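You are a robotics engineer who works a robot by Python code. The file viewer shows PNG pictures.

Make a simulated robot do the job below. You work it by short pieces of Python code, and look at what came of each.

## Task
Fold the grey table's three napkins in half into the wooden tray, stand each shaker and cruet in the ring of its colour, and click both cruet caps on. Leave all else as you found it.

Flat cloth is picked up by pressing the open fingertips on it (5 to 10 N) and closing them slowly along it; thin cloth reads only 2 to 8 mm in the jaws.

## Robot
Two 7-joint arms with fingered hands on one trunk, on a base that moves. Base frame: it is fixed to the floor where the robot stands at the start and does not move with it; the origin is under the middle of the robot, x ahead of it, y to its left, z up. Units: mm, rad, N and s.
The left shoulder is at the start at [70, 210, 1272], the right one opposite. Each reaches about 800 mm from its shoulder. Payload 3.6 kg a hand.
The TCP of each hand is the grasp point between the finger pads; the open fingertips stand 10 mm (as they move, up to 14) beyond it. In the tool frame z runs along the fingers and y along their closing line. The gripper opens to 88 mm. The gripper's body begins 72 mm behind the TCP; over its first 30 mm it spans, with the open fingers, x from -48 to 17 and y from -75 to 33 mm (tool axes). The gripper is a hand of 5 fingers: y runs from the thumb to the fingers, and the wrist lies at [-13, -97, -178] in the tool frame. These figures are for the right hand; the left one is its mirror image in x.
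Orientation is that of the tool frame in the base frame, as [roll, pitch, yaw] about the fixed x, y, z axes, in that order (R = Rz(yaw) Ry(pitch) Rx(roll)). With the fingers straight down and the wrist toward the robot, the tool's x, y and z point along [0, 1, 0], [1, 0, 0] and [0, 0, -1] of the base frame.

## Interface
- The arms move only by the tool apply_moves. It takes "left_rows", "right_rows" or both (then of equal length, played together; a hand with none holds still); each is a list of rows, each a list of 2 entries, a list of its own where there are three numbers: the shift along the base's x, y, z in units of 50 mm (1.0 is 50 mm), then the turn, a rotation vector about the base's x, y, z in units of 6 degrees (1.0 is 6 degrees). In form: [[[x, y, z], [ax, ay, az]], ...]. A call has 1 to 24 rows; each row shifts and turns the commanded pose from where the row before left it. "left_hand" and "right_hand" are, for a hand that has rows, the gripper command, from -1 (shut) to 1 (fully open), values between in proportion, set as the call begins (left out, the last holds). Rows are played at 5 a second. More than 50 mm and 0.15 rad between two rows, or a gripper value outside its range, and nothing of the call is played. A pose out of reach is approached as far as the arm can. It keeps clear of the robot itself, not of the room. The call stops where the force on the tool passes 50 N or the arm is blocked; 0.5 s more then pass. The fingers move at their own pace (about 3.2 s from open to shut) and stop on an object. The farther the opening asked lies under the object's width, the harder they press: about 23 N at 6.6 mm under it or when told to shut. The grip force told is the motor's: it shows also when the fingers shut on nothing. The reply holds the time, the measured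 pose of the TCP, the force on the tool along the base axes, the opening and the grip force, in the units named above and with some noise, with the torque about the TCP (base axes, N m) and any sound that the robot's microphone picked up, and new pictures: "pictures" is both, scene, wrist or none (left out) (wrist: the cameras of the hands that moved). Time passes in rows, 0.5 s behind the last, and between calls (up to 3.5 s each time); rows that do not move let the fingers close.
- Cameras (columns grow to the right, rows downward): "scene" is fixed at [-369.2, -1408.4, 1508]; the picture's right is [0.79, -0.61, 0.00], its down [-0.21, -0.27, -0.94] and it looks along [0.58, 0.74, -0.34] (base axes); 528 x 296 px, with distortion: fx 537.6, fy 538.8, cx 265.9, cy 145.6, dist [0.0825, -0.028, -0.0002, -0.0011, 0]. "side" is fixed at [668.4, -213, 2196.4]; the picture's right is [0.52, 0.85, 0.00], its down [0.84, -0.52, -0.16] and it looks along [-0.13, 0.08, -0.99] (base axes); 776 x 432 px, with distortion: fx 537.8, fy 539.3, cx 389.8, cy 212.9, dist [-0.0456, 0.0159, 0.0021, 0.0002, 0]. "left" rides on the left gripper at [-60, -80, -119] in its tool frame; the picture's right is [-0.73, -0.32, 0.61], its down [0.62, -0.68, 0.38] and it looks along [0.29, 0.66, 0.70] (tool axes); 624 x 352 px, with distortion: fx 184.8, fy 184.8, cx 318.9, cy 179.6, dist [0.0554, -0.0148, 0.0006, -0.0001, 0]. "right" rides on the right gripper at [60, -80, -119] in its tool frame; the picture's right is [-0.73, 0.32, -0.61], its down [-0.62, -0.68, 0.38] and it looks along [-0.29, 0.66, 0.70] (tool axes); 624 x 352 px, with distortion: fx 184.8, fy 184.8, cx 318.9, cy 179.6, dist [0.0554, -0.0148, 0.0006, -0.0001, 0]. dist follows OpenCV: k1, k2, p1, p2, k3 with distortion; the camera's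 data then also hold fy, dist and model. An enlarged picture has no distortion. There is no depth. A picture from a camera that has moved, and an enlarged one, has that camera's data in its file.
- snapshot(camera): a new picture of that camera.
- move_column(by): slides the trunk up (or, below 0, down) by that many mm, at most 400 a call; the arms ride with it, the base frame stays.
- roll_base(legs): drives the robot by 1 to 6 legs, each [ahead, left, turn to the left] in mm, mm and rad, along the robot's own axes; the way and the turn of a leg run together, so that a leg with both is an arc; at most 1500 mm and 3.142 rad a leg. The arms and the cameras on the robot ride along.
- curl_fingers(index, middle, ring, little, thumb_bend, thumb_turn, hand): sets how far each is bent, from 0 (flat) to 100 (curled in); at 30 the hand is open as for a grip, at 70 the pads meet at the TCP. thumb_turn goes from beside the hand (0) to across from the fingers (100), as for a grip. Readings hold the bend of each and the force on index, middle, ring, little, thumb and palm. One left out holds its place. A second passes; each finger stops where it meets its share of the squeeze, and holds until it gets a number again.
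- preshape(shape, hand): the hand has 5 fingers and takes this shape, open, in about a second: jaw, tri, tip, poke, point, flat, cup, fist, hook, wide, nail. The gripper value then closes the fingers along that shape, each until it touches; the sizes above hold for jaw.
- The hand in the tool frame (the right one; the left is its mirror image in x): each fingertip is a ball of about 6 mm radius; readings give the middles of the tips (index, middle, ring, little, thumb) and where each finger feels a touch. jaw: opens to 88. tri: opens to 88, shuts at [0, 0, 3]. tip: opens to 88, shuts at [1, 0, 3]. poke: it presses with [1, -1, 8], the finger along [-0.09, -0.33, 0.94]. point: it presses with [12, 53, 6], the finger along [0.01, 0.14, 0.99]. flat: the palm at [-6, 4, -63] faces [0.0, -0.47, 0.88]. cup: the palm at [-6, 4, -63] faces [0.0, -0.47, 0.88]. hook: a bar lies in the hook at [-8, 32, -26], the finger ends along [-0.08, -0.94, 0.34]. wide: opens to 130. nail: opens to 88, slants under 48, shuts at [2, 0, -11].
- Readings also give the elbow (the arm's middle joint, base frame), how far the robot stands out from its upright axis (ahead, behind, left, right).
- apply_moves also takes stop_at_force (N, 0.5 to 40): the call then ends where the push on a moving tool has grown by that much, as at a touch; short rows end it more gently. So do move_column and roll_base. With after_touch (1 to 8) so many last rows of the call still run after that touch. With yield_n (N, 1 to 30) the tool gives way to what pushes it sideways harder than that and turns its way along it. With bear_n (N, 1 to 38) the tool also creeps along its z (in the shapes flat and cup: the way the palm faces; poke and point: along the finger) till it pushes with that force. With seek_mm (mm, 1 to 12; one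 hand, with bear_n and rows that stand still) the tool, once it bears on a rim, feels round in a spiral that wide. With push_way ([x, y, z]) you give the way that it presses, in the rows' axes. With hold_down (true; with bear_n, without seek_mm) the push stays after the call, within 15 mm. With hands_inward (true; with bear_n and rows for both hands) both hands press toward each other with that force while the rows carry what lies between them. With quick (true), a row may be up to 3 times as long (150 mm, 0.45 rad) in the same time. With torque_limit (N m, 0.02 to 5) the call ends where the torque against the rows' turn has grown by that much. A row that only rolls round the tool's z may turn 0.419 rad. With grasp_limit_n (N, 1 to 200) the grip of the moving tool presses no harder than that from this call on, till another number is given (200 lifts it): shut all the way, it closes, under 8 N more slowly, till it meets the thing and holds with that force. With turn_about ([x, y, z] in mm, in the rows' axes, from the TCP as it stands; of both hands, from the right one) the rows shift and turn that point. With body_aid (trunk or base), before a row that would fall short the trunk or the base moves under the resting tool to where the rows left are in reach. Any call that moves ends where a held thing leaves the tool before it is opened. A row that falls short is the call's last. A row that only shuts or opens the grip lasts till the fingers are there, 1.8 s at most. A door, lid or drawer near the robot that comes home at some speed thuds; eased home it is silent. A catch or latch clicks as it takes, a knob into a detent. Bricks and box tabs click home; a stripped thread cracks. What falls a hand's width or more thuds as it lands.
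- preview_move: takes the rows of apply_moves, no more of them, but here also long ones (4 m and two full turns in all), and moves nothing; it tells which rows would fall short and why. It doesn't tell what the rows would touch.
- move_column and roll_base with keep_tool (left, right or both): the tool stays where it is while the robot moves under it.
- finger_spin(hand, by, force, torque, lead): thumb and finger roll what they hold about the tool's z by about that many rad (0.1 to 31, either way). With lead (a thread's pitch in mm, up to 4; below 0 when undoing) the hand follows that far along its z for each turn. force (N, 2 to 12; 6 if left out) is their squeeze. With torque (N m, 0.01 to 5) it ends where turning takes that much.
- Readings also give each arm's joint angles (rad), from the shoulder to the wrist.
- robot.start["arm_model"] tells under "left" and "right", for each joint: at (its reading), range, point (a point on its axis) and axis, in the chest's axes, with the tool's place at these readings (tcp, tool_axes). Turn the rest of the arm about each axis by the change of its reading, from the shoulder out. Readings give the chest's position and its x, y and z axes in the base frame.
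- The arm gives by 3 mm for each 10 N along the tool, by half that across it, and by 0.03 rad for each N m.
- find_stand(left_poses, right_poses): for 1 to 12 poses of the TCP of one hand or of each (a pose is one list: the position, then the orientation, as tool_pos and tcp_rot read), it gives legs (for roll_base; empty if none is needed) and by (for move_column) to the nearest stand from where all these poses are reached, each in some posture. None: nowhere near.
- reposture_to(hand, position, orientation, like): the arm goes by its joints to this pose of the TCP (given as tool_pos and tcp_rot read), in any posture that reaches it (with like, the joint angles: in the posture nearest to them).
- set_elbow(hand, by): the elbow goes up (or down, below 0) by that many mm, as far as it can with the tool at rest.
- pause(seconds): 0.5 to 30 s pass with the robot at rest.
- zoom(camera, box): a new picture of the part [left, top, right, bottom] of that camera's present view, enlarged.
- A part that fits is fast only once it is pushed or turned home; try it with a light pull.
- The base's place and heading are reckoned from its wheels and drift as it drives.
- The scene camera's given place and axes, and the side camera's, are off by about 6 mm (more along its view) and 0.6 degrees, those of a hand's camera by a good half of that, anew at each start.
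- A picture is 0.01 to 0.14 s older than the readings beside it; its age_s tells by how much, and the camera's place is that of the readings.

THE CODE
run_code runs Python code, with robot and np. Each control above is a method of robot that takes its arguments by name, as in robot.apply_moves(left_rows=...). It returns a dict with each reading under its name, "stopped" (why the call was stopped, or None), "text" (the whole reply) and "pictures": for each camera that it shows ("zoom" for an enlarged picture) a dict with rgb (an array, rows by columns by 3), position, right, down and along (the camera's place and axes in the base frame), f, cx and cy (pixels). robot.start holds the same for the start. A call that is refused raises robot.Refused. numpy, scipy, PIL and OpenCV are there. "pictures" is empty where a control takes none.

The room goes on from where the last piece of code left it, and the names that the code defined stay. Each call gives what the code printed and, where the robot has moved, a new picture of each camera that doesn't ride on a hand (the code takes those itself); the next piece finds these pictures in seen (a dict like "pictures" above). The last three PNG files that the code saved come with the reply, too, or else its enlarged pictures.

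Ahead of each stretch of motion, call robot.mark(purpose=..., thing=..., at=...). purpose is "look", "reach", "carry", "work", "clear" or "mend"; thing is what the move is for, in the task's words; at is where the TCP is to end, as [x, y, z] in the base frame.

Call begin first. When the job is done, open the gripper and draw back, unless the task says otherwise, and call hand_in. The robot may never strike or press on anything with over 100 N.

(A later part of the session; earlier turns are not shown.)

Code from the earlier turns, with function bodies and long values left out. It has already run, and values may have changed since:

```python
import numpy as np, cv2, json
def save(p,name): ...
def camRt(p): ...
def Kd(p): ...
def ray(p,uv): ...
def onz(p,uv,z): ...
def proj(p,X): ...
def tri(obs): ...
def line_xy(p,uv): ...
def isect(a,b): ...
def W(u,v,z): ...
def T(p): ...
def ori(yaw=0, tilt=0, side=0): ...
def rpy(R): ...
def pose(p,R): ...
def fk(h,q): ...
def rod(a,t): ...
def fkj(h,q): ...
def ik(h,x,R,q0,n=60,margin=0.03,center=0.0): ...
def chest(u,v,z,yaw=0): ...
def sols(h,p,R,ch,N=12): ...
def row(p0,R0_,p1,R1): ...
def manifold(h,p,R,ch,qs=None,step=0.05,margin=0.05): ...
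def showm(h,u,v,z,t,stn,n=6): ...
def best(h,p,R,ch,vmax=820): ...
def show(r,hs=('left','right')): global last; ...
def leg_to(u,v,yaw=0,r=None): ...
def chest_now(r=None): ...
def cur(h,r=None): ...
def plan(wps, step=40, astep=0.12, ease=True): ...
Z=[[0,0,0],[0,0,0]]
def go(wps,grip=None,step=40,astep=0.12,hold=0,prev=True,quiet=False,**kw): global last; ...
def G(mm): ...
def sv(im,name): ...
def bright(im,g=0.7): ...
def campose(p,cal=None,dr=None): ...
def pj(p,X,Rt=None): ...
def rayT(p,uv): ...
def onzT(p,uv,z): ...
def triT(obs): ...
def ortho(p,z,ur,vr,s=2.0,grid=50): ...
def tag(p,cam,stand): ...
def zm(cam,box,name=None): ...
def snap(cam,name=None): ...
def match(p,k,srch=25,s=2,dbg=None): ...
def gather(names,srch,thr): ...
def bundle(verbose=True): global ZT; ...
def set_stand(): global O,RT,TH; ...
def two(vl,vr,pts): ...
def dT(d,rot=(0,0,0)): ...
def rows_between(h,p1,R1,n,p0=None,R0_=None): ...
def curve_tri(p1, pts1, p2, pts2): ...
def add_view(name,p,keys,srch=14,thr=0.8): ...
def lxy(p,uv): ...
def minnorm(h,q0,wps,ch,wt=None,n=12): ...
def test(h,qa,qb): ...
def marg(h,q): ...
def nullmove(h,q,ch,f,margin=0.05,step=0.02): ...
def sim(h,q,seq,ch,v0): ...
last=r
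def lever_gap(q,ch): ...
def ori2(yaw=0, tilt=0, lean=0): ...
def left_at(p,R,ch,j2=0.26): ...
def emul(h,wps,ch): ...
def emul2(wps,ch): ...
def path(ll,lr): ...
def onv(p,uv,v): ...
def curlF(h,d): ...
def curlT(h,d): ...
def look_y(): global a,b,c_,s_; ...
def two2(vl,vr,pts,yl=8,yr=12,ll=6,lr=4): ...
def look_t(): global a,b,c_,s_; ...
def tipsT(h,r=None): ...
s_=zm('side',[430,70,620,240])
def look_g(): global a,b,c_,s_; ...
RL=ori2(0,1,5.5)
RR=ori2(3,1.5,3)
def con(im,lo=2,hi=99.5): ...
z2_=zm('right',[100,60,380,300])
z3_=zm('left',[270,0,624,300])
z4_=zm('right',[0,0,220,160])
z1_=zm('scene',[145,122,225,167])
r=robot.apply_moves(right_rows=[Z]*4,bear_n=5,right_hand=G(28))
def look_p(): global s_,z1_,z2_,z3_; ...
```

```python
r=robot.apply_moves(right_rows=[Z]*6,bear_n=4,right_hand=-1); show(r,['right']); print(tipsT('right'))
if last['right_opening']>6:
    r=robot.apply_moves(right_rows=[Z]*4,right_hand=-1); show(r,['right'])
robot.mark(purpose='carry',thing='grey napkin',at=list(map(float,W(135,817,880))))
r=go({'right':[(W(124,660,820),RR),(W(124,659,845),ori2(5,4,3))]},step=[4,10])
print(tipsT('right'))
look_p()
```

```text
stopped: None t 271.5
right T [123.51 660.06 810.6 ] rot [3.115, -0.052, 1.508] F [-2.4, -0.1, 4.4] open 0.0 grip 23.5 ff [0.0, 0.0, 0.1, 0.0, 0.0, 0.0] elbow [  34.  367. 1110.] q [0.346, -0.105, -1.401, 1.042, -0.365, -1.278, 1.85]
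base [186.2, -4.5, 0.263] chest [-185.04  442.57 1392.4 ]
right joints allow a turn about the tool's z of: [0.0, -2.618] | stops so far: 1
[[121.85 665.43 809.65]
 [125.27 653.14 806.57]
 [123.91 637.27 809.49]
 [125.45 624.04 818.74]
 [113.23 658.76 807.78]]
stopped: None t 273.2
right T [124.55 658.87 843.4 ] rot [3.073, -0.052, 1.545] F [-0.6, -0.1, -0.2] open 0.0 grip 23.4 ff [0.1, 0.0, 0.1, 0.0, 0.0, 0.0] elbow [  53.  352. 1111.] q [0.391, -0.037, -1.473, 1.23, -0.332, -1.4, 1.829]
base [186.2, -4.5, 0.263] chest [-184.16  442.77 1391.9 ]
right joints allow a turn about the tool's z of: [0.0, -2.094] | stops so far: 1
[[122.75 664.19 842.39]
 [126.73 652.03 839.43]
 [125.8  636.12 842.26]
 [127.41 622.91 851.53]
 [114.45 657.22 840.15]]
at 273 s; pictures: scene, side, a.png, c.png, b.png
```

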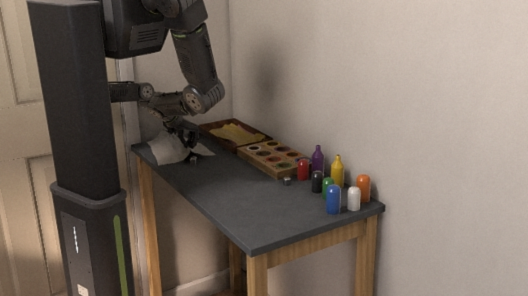

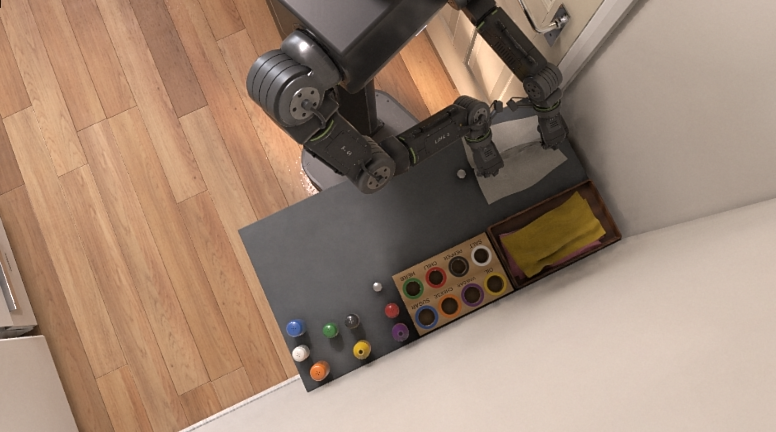

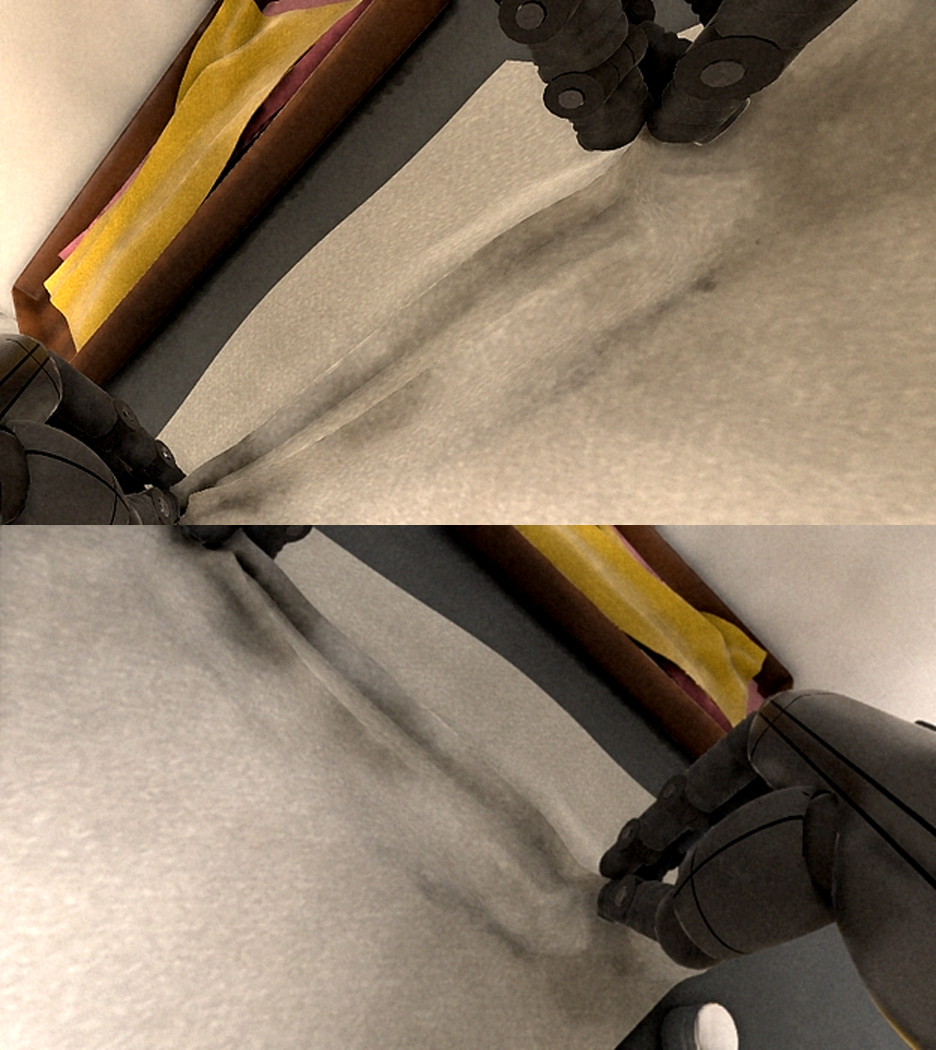

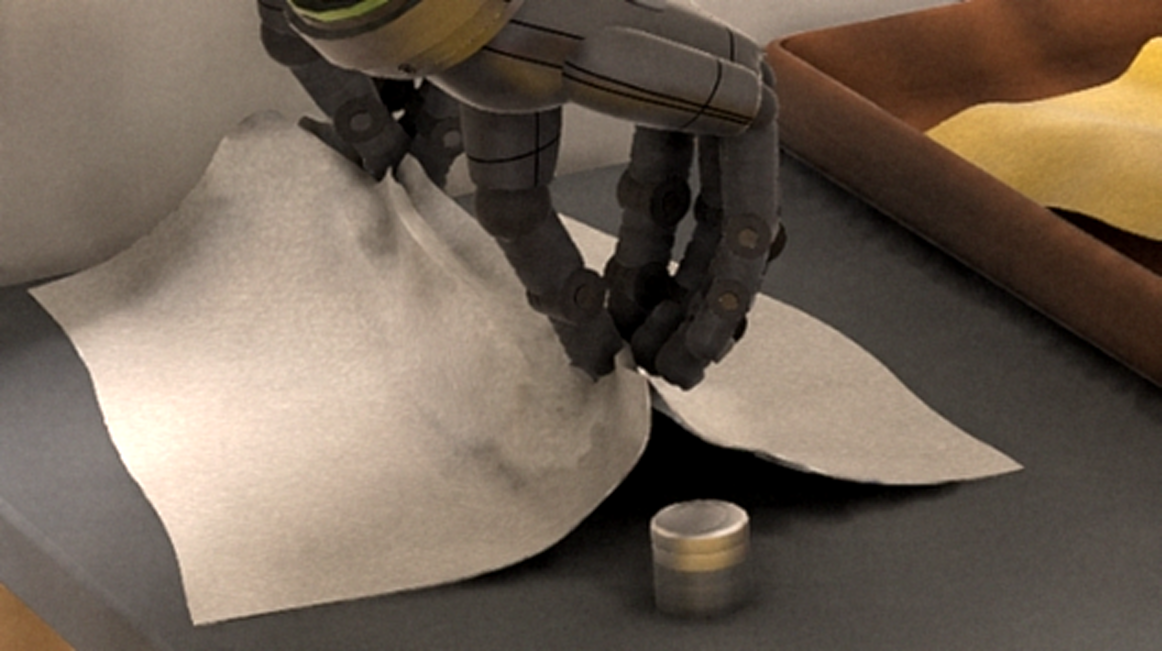

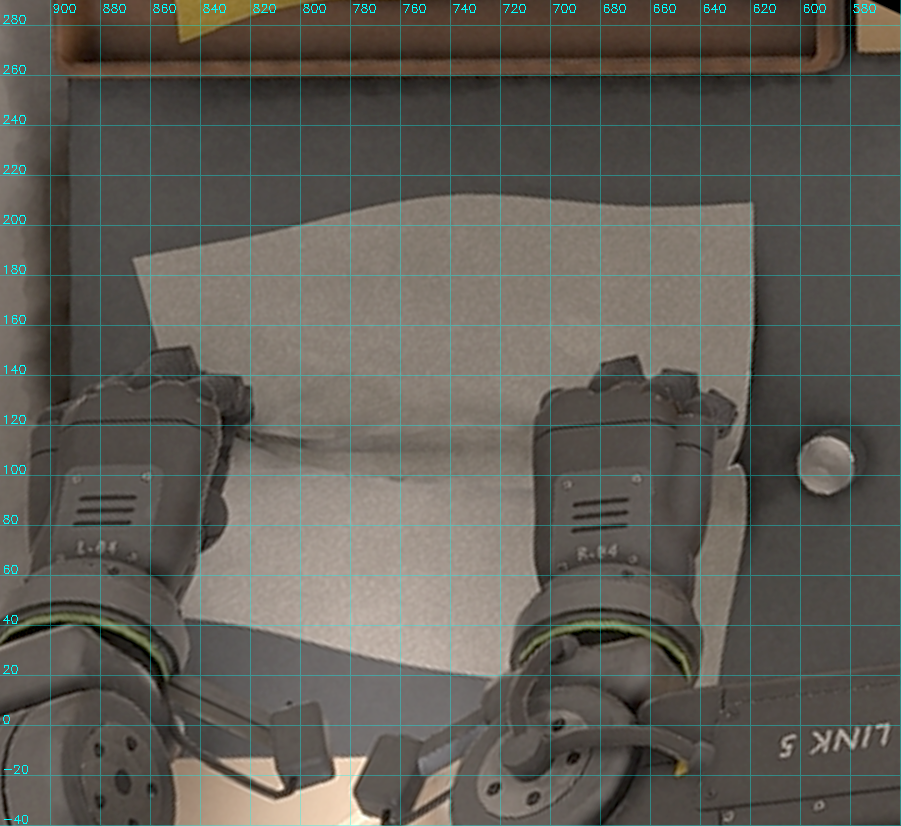

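```python
robot.mark(purpose='carry',thing='grey napkin',at=list(map(float,W(175,817,985))))
w={'left':[(W(130,817,870),ori2(2,8,5.5)),(W(148,816,915),ori2(5,17,6)),(W(178,816,985),ori2(8,28,6))],'right':[(W(134,659,870),ori2(8,11,3)),(W(152,658,915),ori2(11,20,4)),(W(180,658,985),ori2(14,30,4))]}
for q,e,err in minnorm('left',last['left_joint angles'],w['left'],chest_now()): print(q.round(2),e.round(),round(lever_gap(q,chest_now())))
r=go(w,step=[10,15,18])
if r:
    print(tipsT('left'));print(tipsT('right'))
    z1_=zm('scene',[140,85,250,175]); sv(cv2.resize(con(z1_['rgb']),None,fx=2.2,fy=2.2,interpolation=cv2.INTER_CUBIC),'c.png')
    a=snap('left'); b=snap('right'); sv(np.vstack([bright(a['rgb']),bright(b['rgb'])]),'a.png')
```

```text
[-0.23  0.23 -0.04  1.7   0.41 -0.68 -0.4 ] [-261.  714. 1094.] 80
[-0.27  0.18  0.    1.82  0.38 -0.61 -0.38] [-268.  697. 1093.] 95
[-0.27  0.12  0.03  1.96  0.35 -0.57 -0.35] [-261.  679. 1090.] 122
stopped: None t 276.1
left T [178.54 816.26 984.3 ] rot [2.654, -0.094, 1.645] F [-0.5, -2.5, -1.8] open 0.0 grip 22.7 ff [0.1, 0.0, 0.1, 0.0, 0.0, 0.1] elbow [-270.  704. 1096.] q [-0.267, 0.218, -0.038, 1.957, 0.248, -0.538, -0.155]
right T [180.83 657.96 985.5 ] rot [2.619, -0.06, 1.731] F [-1.0, -2.2, -1.6] open 0.0 grip 23.5 ff [0.1, 0.0, 0.0, 0.1, 0.0, 0.0] elbow [ -17.  301. 1087.] q [0.068, 0.024, -1.068, 1.67, -1.03, -1.234, 1.358]
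base [186.2, -4.5, 0.263] chest [-184.43  442.54 1392.8 ]
left joints allow a turn about the tool's z of: [4.538, -0.349] | right joints allow a turn about the tool's z of: [0.349, -4.189] | stops so far: 1
[[188.26 813.04 984.04]
 [184.35 827.54 984.98]
 [173.58 838.69 986.81]
 [170.01 850.   998.22]
 [179.29 817.55 986.18]]
[[178.75 663.08 984.09]
 [185.61 652.01 982.52]
 [186.31 635.88 983.82]
 [186.11 621.97 992.16]
 [172.77 654.56 978.46]]
at 277 s; pictures: scene, side, c.png, a.png
```

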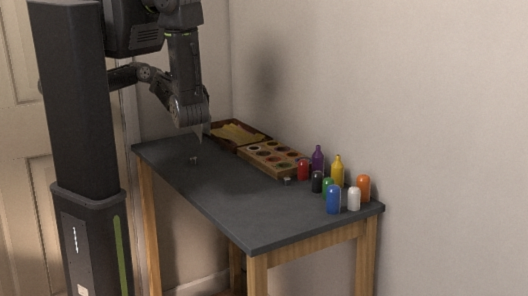

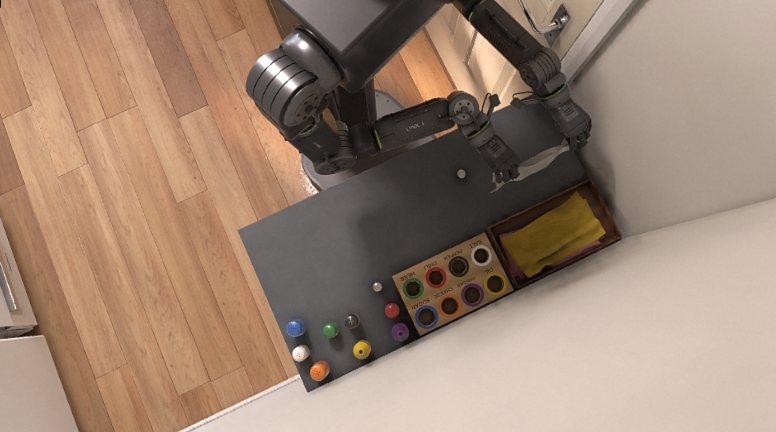

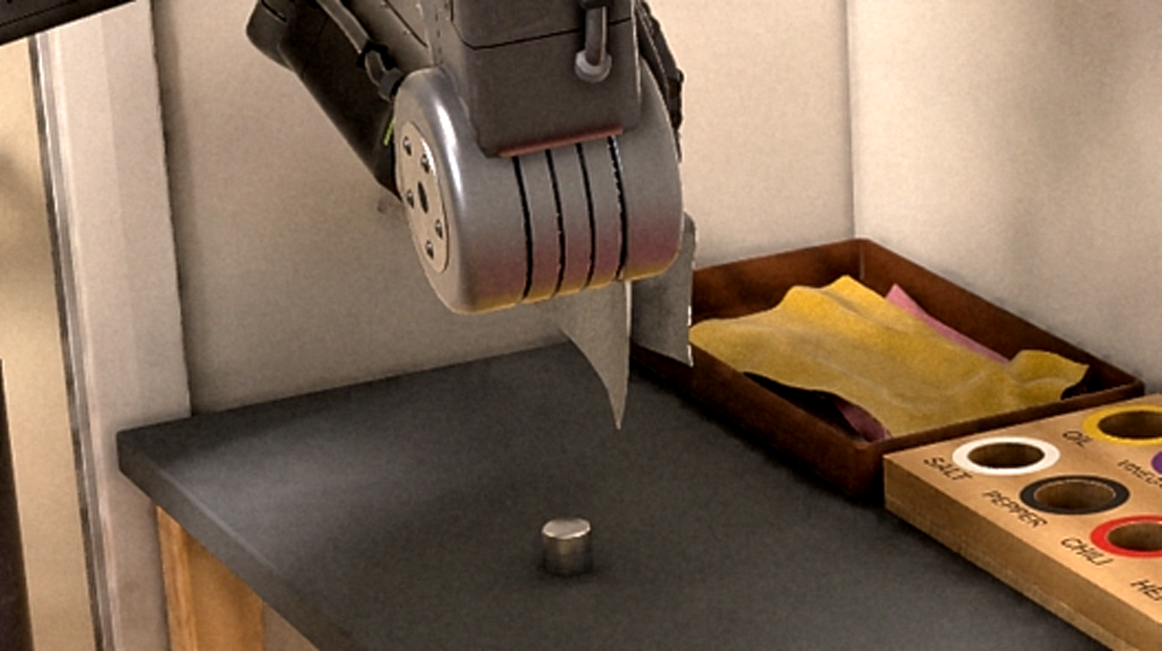

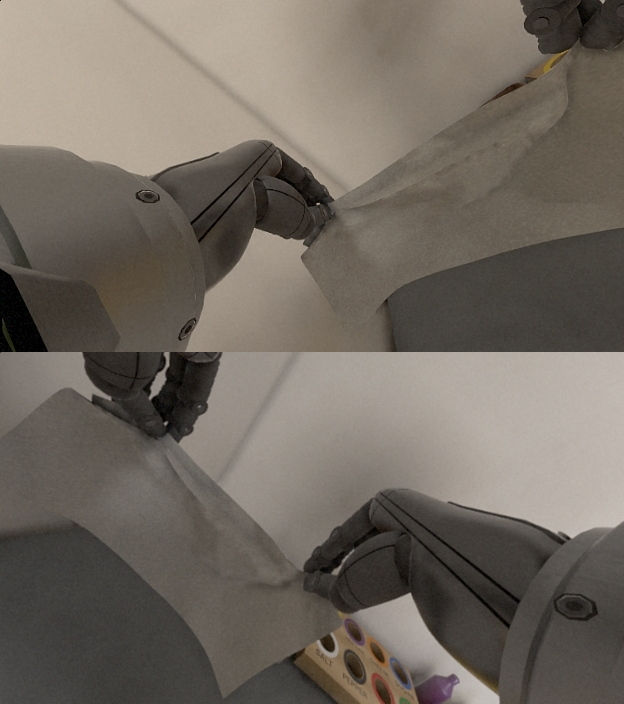

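```python
print('NR',triT([(z1_,(619/2.2,430/2.2)),(b,(222,345))]))
s_=zm('side',[470,110,610,210]); sv(cv2.resize(con(s_['rgb']),None,fx=1.5,fy=1.5,interpolation=cv2.INTER_CUBIC),'b.png')
z3_=zm('left',[270,180,450,352]); z2_=zm('right',[0,10,240,250])
sv(np.vstack([cv2.resize(con(z_['rgb']),None,fx=1.5,fy=1.5,interpolation=cv2.INTER_CUBIC) for z_ in (z3_,z2_)]),'a.png'); print(z3_['rgb'].shape,z2_['rgb'].shape)
for v in (612,620,628): 
    t,d=rayT(z1_,(692/2.2,365/2.2)); print('FR',t+d*(v-t[1])/d[1])
```

```text
NR (array([162.64, 641.48, 842.38]), array([0.08, 0.08]))
(350, 624, 3) (350, 624, 3)
FR [190.02 612.   879.58]
FR [193.77 620.   876.51]
FR [197.51 628.   873.45]
at 277 s; pictures: b.png, a.png
```

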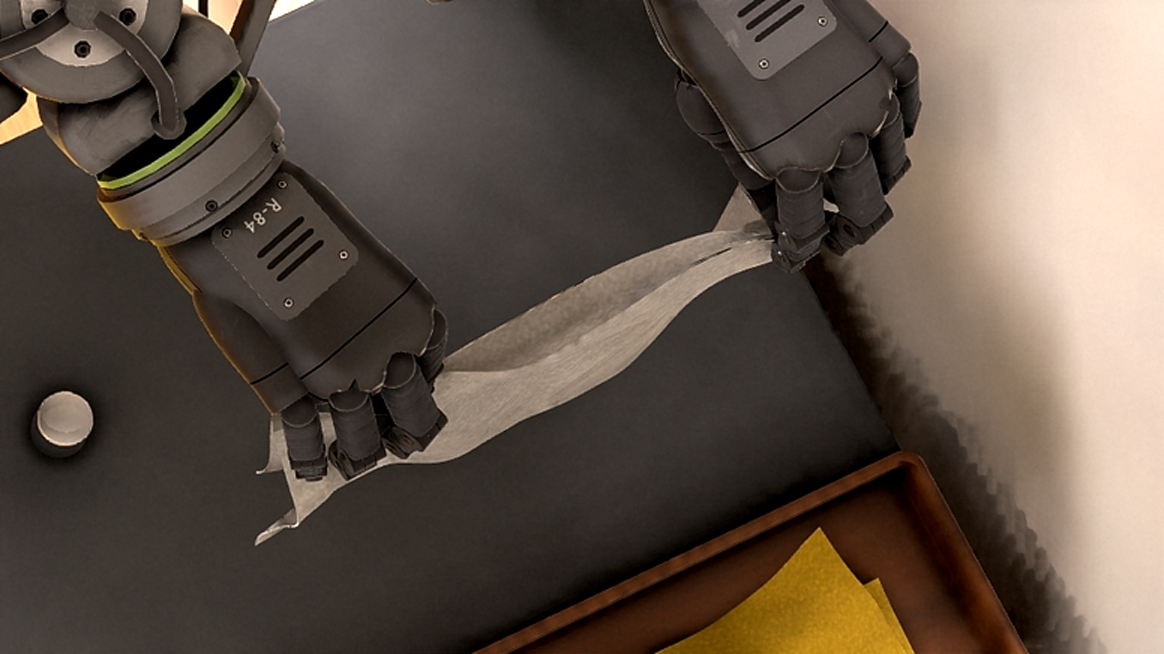

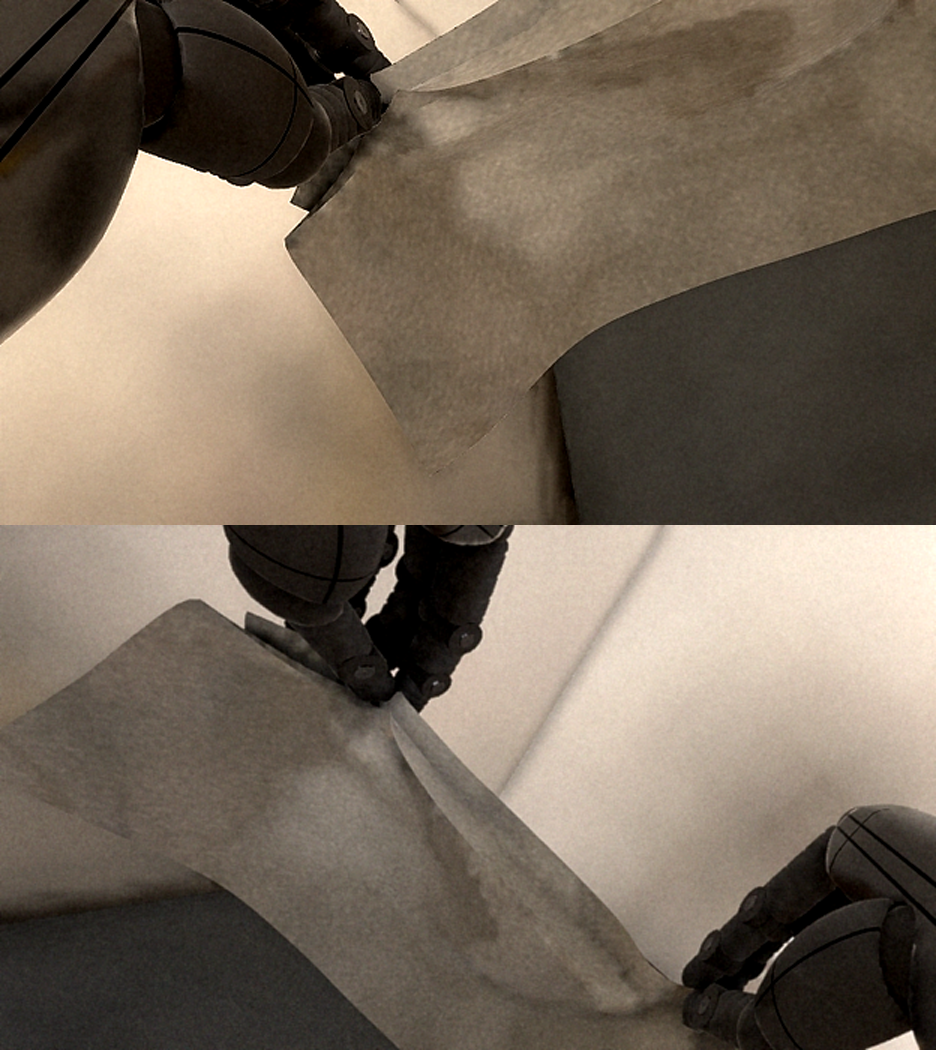

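```python
sh=triT([(z3_,(287/1.5,243/1.5)),(z2_,(195/1.5,75/1.5))]); print('shoulder',sh)
print('fin end',triT([(z3_,(291/1.5,203/1.5)),(z2_,(247/1.5,88/1.5))]))
t,d=rayT(z3_,(437/1.5,478/1.5))
for L in np.arange(130,200,10): p=t+d*L; print(L,p.round(),round(np.linalg.norm(p-sh[0])))
print('FR',triT([(z1_,(692/2.2,365/2.2)),(s_,(255/1.5,545/1.5))]))
ch=chest_now()
for dz in (0,-40,-70):
    c2=(ch[0]+np.array([0,0,dz]),ch[1])
    w=two2(818,660,[(300,990,36),(410,965,40),(405,915,40),(350,860,28),(300,835,15)])
    print(dz,emul2(w,c2),[ (round(lever_gap(q,c2)),q[3].round(2)) for q,e,err in minnorm('left',last['left_joint angles'],w['left'],c2)])
```

```text
shoulder (array([149.77, 840.94, 982.99]), array([0.16, 0.16]))
fin end (array([161.18, 841.45, 984.24]), array([0.04, 0.04]))
130 [104. 811. 961.] 59
140 [107. 818. 954.] 57
150 [110. 824. 947.] 56
160 [113. 831. 940.] 57
170 [116. 838. 934.] 60
180 [119. 844. 927.] 64
190 [123. 851. 920.] 69
FR (array([192.12, 617.47, 877.65]), array([0.43, 0.43]))
0 ok [(131, np.float64(1.57)), (173, np.float64(0.89)), (184, np.float64(0.5)), (151, np.float64(0.69)), (137, np.float64(0.92))]
-40 ok [(125, np.float64(1.7)), (157, np.float64(1.1)), (154, np.float64(0.87)), (138, np.float64(0.99)), (131, np.float64(1.15))]
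-70 ok [(123, np.float64(1.79)), (151, np.float64(1.22)), (146, np.float64(1.03)), (137, np.float64(1.15)), (131, np.float64(1.29))]
at 277 s; pictures: scene, side
```

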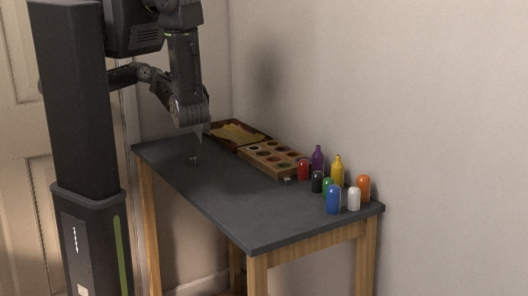

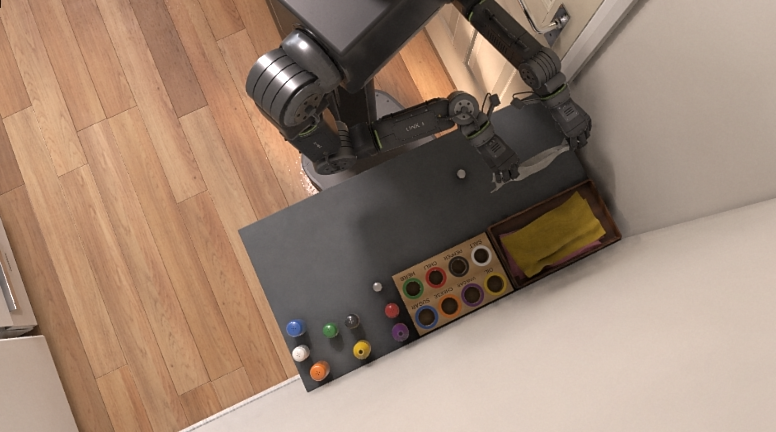

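```python
def curve_tri(pa,A,pb,B):
    # for each pixel of A find the best point on polyline B
    B=np.array(B,float); Bs=np.vstack([np.linspace(B[i],B[i+1],30) for i in range(len(B)-1)]); out=[]
    for uv in A:
        rs=[triT([(pa,uv),(pb,w_)]) for w_ in Bs]; i=int(np.argmin([r_[1][0] for r_ in rs])); out.append((rs[i][0].round(),rs[i][1][0].round(1),i))
    return out
print('left edge',curve_tri(z3_,[(330/1.5,308/1.5),(380/1.5,385/1.5),(410/1.5,435/1.5),(437/1.5,478/1.5)],z2_,np.array([(195,75),(130,125),(60,175),(0,205),(-40,225)])/1.5))
print('low edge',curve_tri(z3_,[(480/1.5,440/1.5),(545/1.5,373/1.5),(600/1.5,328/1.5),(700/1.5,288/1.5),(930/1.5,212/1.5)],z2_,np.array([(-40,230),(0,255),(130,312),(215,358),(270,405),(395,525)])/1.5))
```

```text
left edge [(array([147., 851., 960.]), np.float64(0.0), 27), (array([141., 860., 933.]), np.float64(0.0), 59), (array([133., 859., 922.]), np.float64(0.1), 87), (array([124., 853., 918.]), np.float64(0.3), 119)]
low edge [(array([136., 849., 905.]), np.float64(0.1), 39), (array([151., 830., 898.]), np.float64(0.0), 69), (array([170., 823., 876.]), np.float64(0.0), 99), (array([188., 799., 849.]), np.float64(0.1), 128), (array([171., 732., 872.]), np.float64(0.6), 149)]
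at 277 s; pictures: none, as the robot has not moved
```

```python
robot.mark(purpose='carry',thing='grey napkin',at=list(map(float,W(410,817,935))))
w={'left':[(W(260,817,988),ori2(6,34,4)),(W(370,818,982),ori2(3,40,2)),(W(411,818,975),ori2(2,42,1))],'right':[(W(260,660,1003),ori2(12,35,2)),(W(365,662,1012),ori2(9,39,0)),(W(403,663,1010),ori2(8,40,-1))]}
for q,e,err in minnorm('left',last['left_joint angles'],w['left'],chest_now()): print(q.round(2),e.round(),round(lever_gap(q,chest_now())))
r=go(w,step=[22,22,10],stop_at_force=None) if False else go(w,step=[22,22,10])
if r and not r['stopped']:
    r=robot.move_column(by=-40); show(r)
    z1_=zm('scene',[185,75,295,165]); sv(cv2.resize(con(z1_['rgb']),None,fx=2.2,fy=2.2,interpolation=cv2.INTER_CUBIC),'c.png')
    a=snap('left'); b=snap('right'); sv(np.vstack([cv2.resize(bright(x['rgb'],.55),None,fx=1.6,fy=1.6,interpolation=cv2.INTER_CUBIC) for x in (a,b)]),'a.png')
    s_=zm('side',[480,170,660,300]); sv(cv2.resize(con(s_['rgb']),None,fx=1.5,fy=1.5,interpolation=cv2.INTER_CUBIC),'b.png')
```

```text
[-0.03  0.23 -0.14  1.69  0.33 -0.4  -0.18] [-204.  731. 1092.] 106
[ 0.37  0.26 -0.44  1.18  0.55 -0.09 -0.19] [-101.  776. 1123.] 111
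[ 0.6   0.27 -0.74  0.86  0.66  0.13 -0.06] [ -48.  793. 1157.] 146
stopped: None t 280.7
left T [410.13 817.61 975.3 ] rot [2.407, -0.015, 1.505] F [-0.3, -2.2, -2.3] open 0.0 grip 23.2 ff [0.1, 0.1, 0.1, 0.1, 0.0, 0.0] elbow [ -54.  790. 1152.] q [0.569, 0.276, -0.688, 0.904, 0.635, 0.105, -0.077]
right T [ 403.17  662.77 1009.7 ] rot [2.44, 0.016, 1.59] F [-1.8, -2.3, -2.4] open 0.0 grip 22.2 ff [0.0, 0.0, 0.1, 0.0, 0.1, 0.0] elbow [ 103.  359. 1136.] q [0.52, -0.016, -0.932, 1.14, -0.962, -1.07, 1.531]
base [186.2, -4.5, 0.263] chest [-182.17  443.   1392.8 ]
left joints allow a turn about the tool's z of: [1.047, -0.524] | right joints allow a turn about the tool's z of: [0.349, -1.745] | stops so far: 1
stopped: None t 281.9
left T [410.05 817.4  935.5 ] rot [2.407, -0.015, 1.505] F [-0.7, -2.0, -2.0] open 0.0 grip 23.0 ff [0.1, 0.1, 0.0, 0.0, 0.0, 0.1] elbow [ -54.  792. 1113.] q [0.576, 0.284, -0.712, 0.908, 0.75, 0.11, -0.173]
right T [403.25 662.88 970.6 ] rot [2.44, 0.016, 1.59] F [-1.7, -2.2, -2.2] open 0.0 grip 23.3 ff [0.0, 0.0, 0.1, 0.1, 0.0, 0.0] elbow [ 103.  359. 1095.] q [0.52, -0.016, -0.929, 1.143, -0.96, -1.072, 1.525]
base [186.2, -4.5, 0.263] chest [-182.46  442.87 1352.1 ]
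stops so far: 1
at 282 s; pictures: scene, side, c.png, a.png, b.png
```

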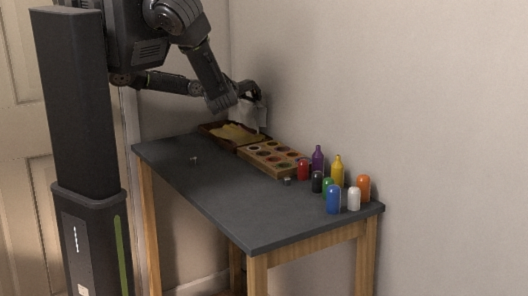

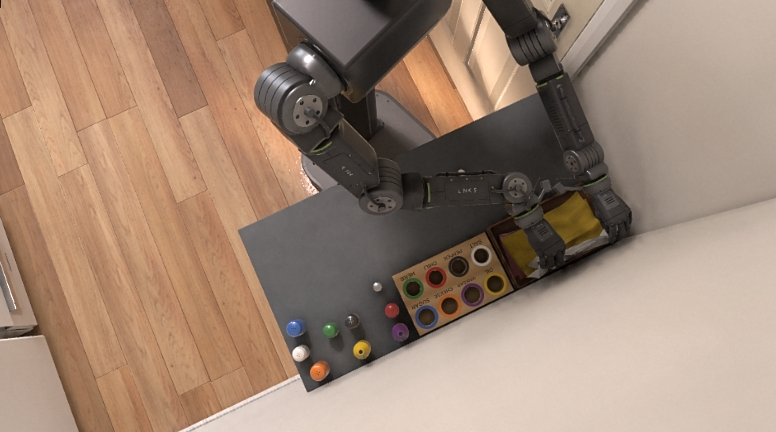

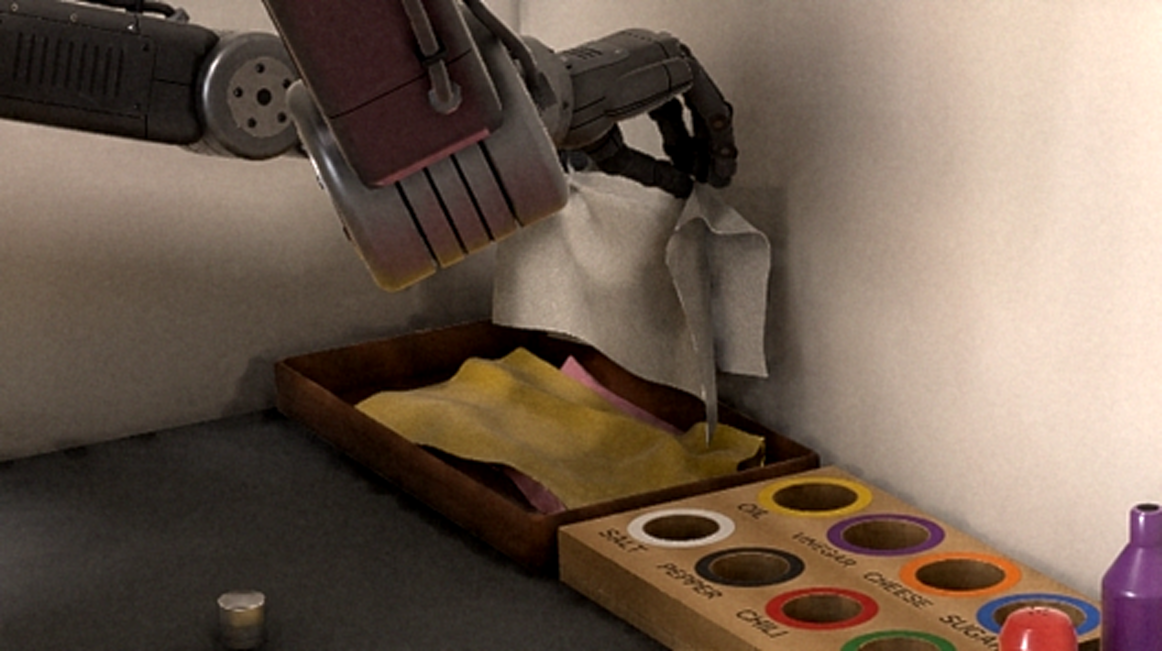

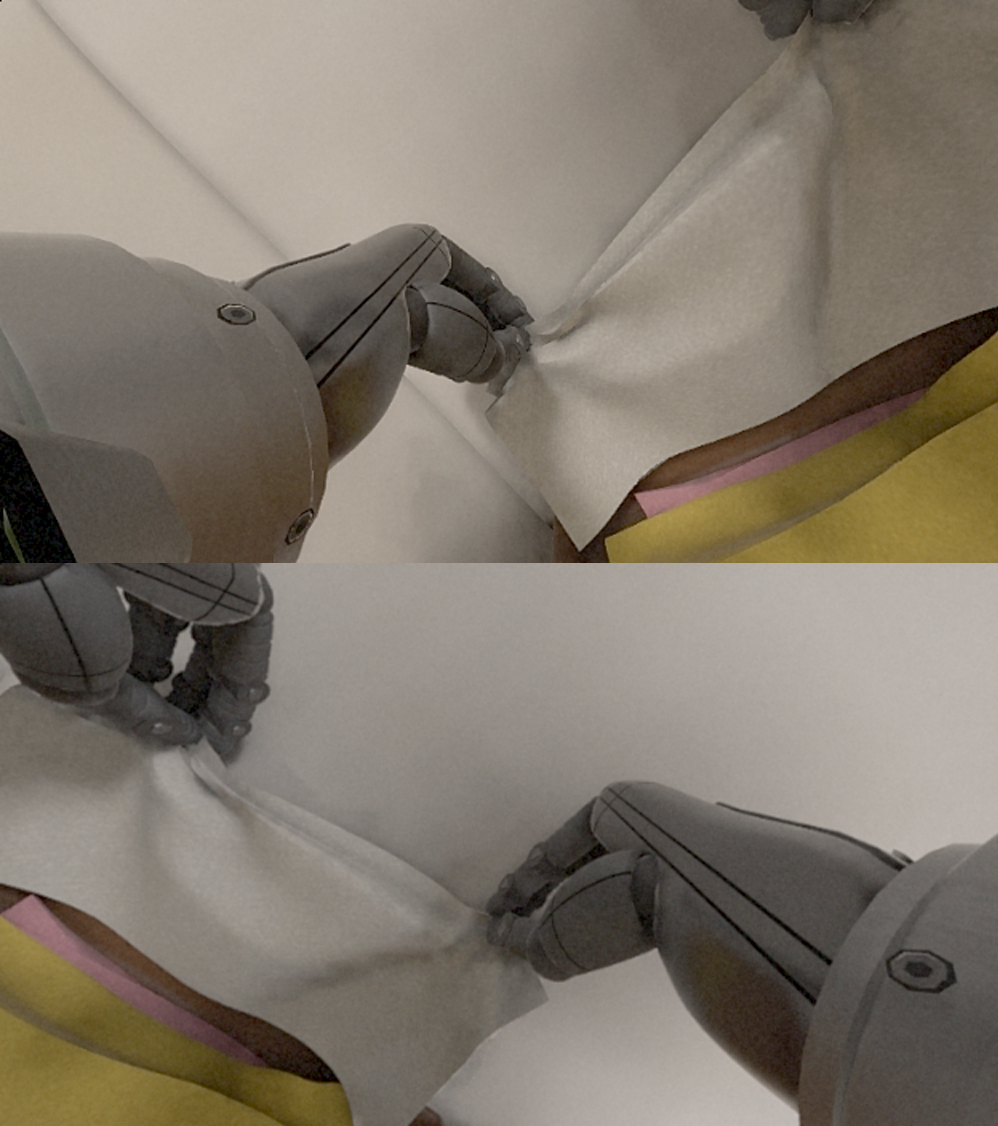

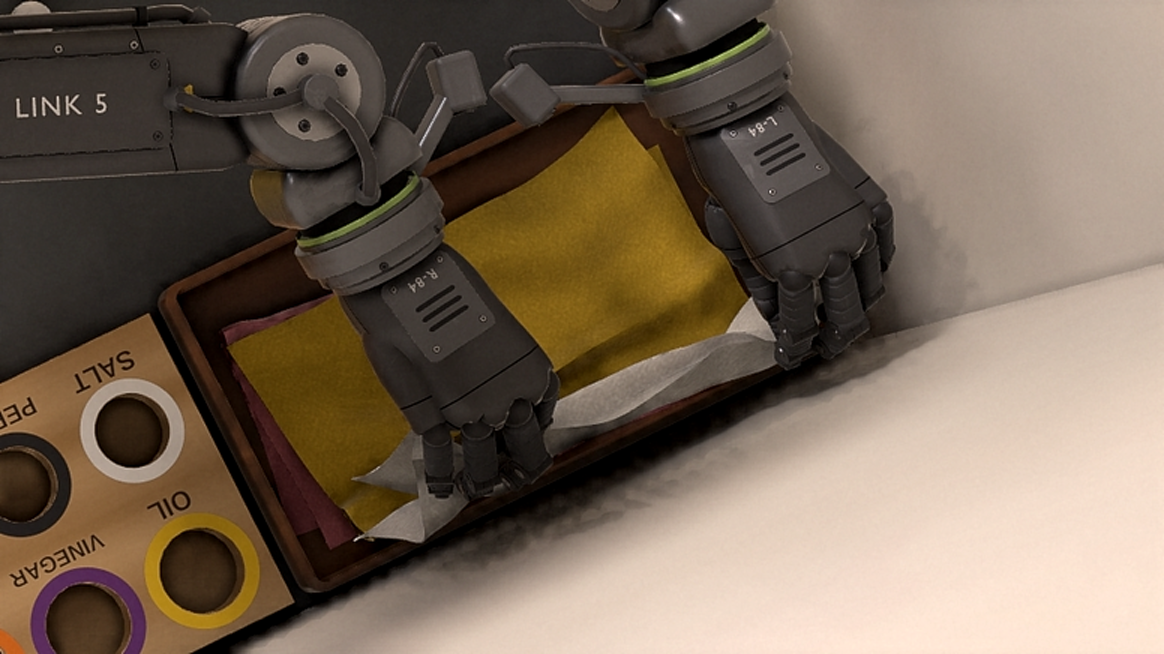

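```python
print('NL',triT([(z1_,(493/2.2,320/2.2)),(a,(580/1.6,552/1.6))]))
print('NR',triT([(z1_,(709/2.2,444/2.2)),(s_,(353/1.5,479/1.5))]))
print('FR',triT([(z1_,(768/2.2,377/2.2)),(s_,(356/1.5,538/1.5))]))
print('shoulder',triT([(a,(486/1.6,414/1.6)),(b,(18/1.6,(686-563)/1.6))]))
print('low edge',curve_tri(a,np.array([(620,505),(665,458),(730,436),(790,410),(870,358),(940,326),(990,310)])/1.6,b,np.array([(-40,316),(0,321),(55,333),(105,362),(160,405),(215,438),(280,461),(325,500),(345,530),(352,563)])/1.6))
```

```text
NL (array([386.63, 859.62, 838.4 ]), array([1.08, 1.08]))
NR (array([390.29, 626.43, 832.79]), array([0.34, 0.34]))
FR (array([414.22, 605.33, 870.71]), array([0.14, 0.14]))
shoulder (array([387.85, 846.1 , 923.36]), array([0.22, 0.22]))
low edge [(array([373., 816., 864.]), np.float64(0.0), 0), (array([408., 800., 843.]), np.float64(0.0), 80), (array([412., 769., 835.]), np.float64(0.1), 116), (array([416., 741., 831.]), np.float64(0.0), 146), (array([424., 702., 831.]), np.float64(0.1), 183), (array([413., 681., 840.]), np.float64(0.0), 202), (array([412., 667., 837.]), np.float64(0.1), 220)]
at 282 s; pictures: none, as the robot has not moved
```

```python
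robot.mark(purpose='work',thing='grey napkin',at=list(map(float,W(332,819,878))))
w={'left':[(W(406,818,924),ori2(2,42,1)),(W(397,818,920),ori2(3,41,2)),(W(366,819,910),ori2(5,37,3)),(W(334,819,879),ori2(7,30,4))],
   'right':[(W(399,663,958),ori2(8,40,-1)),(W(378,663,928),ori2(8,39,0)),(W(349,662,911),ori2(8,36,1)),(W(318,662,879),ori2(8,30,2))]}
ch=chest_now()
for q,e,err in minnorm('left',last['left_joint angles'],w['left']+[(W(310,819,842),ori2(8,20,5))],ch): print(q.round(2),e.round(),round(lever_gap(q,ch)))
r=go(w,step=[7,10,12,12])
look_t()
```

```text
[ 0.6   0.29 -0.79  0.84  0.76  0.17 -0.12] [ -49.  796. 1116.] 114
[ 0.52  0.26 -0.63  0.91  0.73  0.1  -0.24] [ -62.  784. 1102.] 106
[ 0.35  0.17 -0.33  1.1   0.6  -0.1  -0.38] [ -94.  753. 1075.] 106
[ 0.25  0.08 -0.15  1.17  0.43 -0.25 -0.41] [-109.  721. 1062.] 125
[ 0.24  0.01 -0.05  1.14  0.27 -0.4  -0.39] [-105.  702. 1060.] 142
stopped: None t 286.3
left T [333.68 819.7  879.3 ] rot [2.615, -0.053, 1.61] F [-0.4, -2.2, -1.5] open 0.0 grip 23.0 ff [0.0, 0.0, 0.0, 0.0, 0.1, 0.0] elbow [-113.  726. 1064.] q [0.248, 0.113, -0.195, 1.175, 0.407, -0.234, -0.325]
right T [317.63 661.59 878.3 ] rot [2.619, -0.033, 1.611] F [-1.3, -1.9, -1.8] open 0.0 grip 23.3 ff [0.0, 0.1, 0.1, 0.1, 0.0, 0.1] elbow [  75.  351. 1080.] q [0.428, -0.014, -1.101, 1.1, -0.85, -1.121, 1.686]
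base [186.2, -4.5, 0.263] chest [-182.84  442.72 1352.8 ]
left joints allow a turn about the tool's z of: [0.349, -0.175] | right joints allow a turn about the tool's z of: [0.175, -1.92] | stops so far: 1
at 288 s; pictures: scene, side, c.png, b.png, a.png
```

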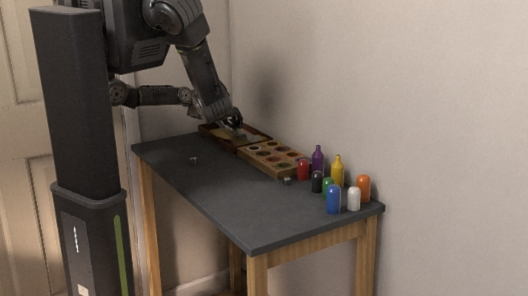

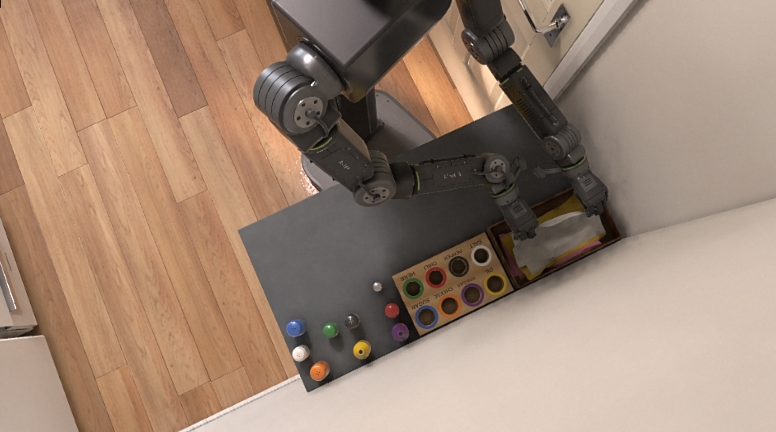

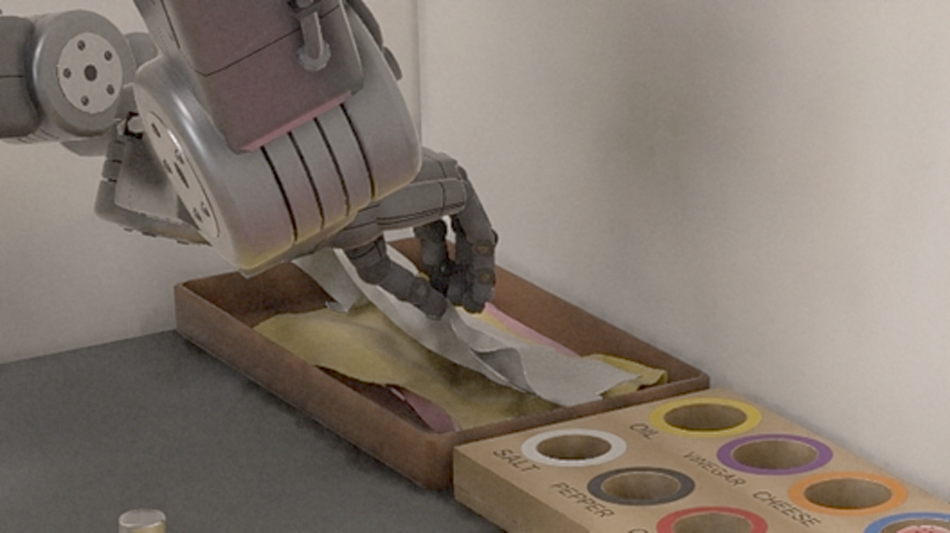

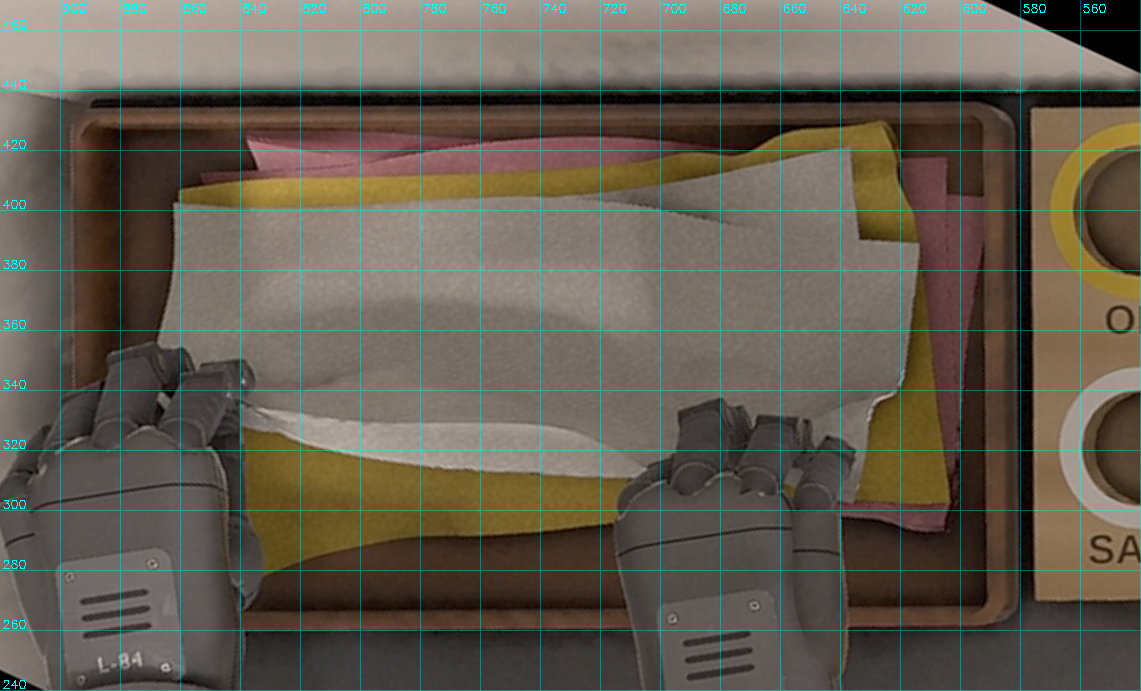

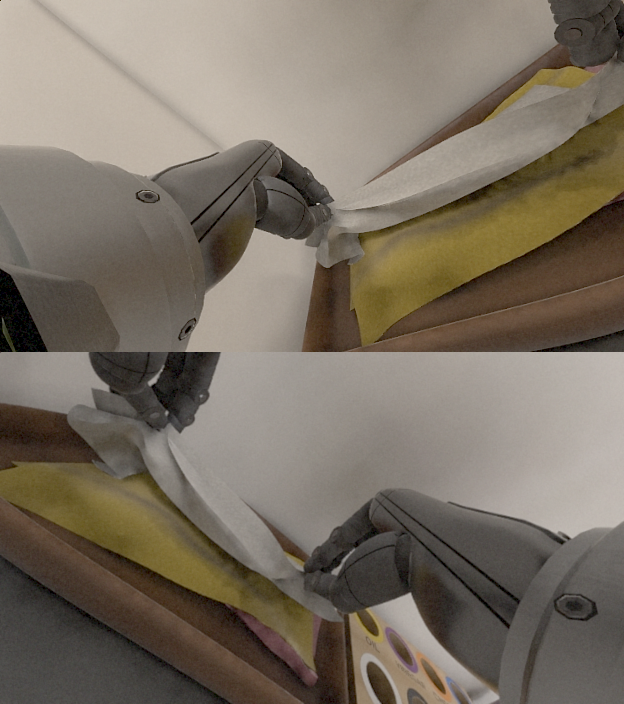

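```python
z3_=zm('left',[280,190,420,300]); z2_=zm('right',[40,20,240,150])
sv(np.vstack([cv2.resize(con(z_['rgb']),None,fx=1.6,fy=1.6,interpolation=cv2.INTER_CUBIC) for z_ in (z3_,z2_)]),'a.png'); print(z3_['rgb'].shape,z2_['rgb'].shape)
z1_=zm('scene',[205,112,275,152]); sv(cv2.resize(con(z1_['rgb']),None,fx=2.2,fy=2.2,interpolation=cv2.INTER_CUBIC),'c.png')
```

```text
(350, 624, 3) (350, 624, 3)
at 289 s; pictures: a.png, c.png
```

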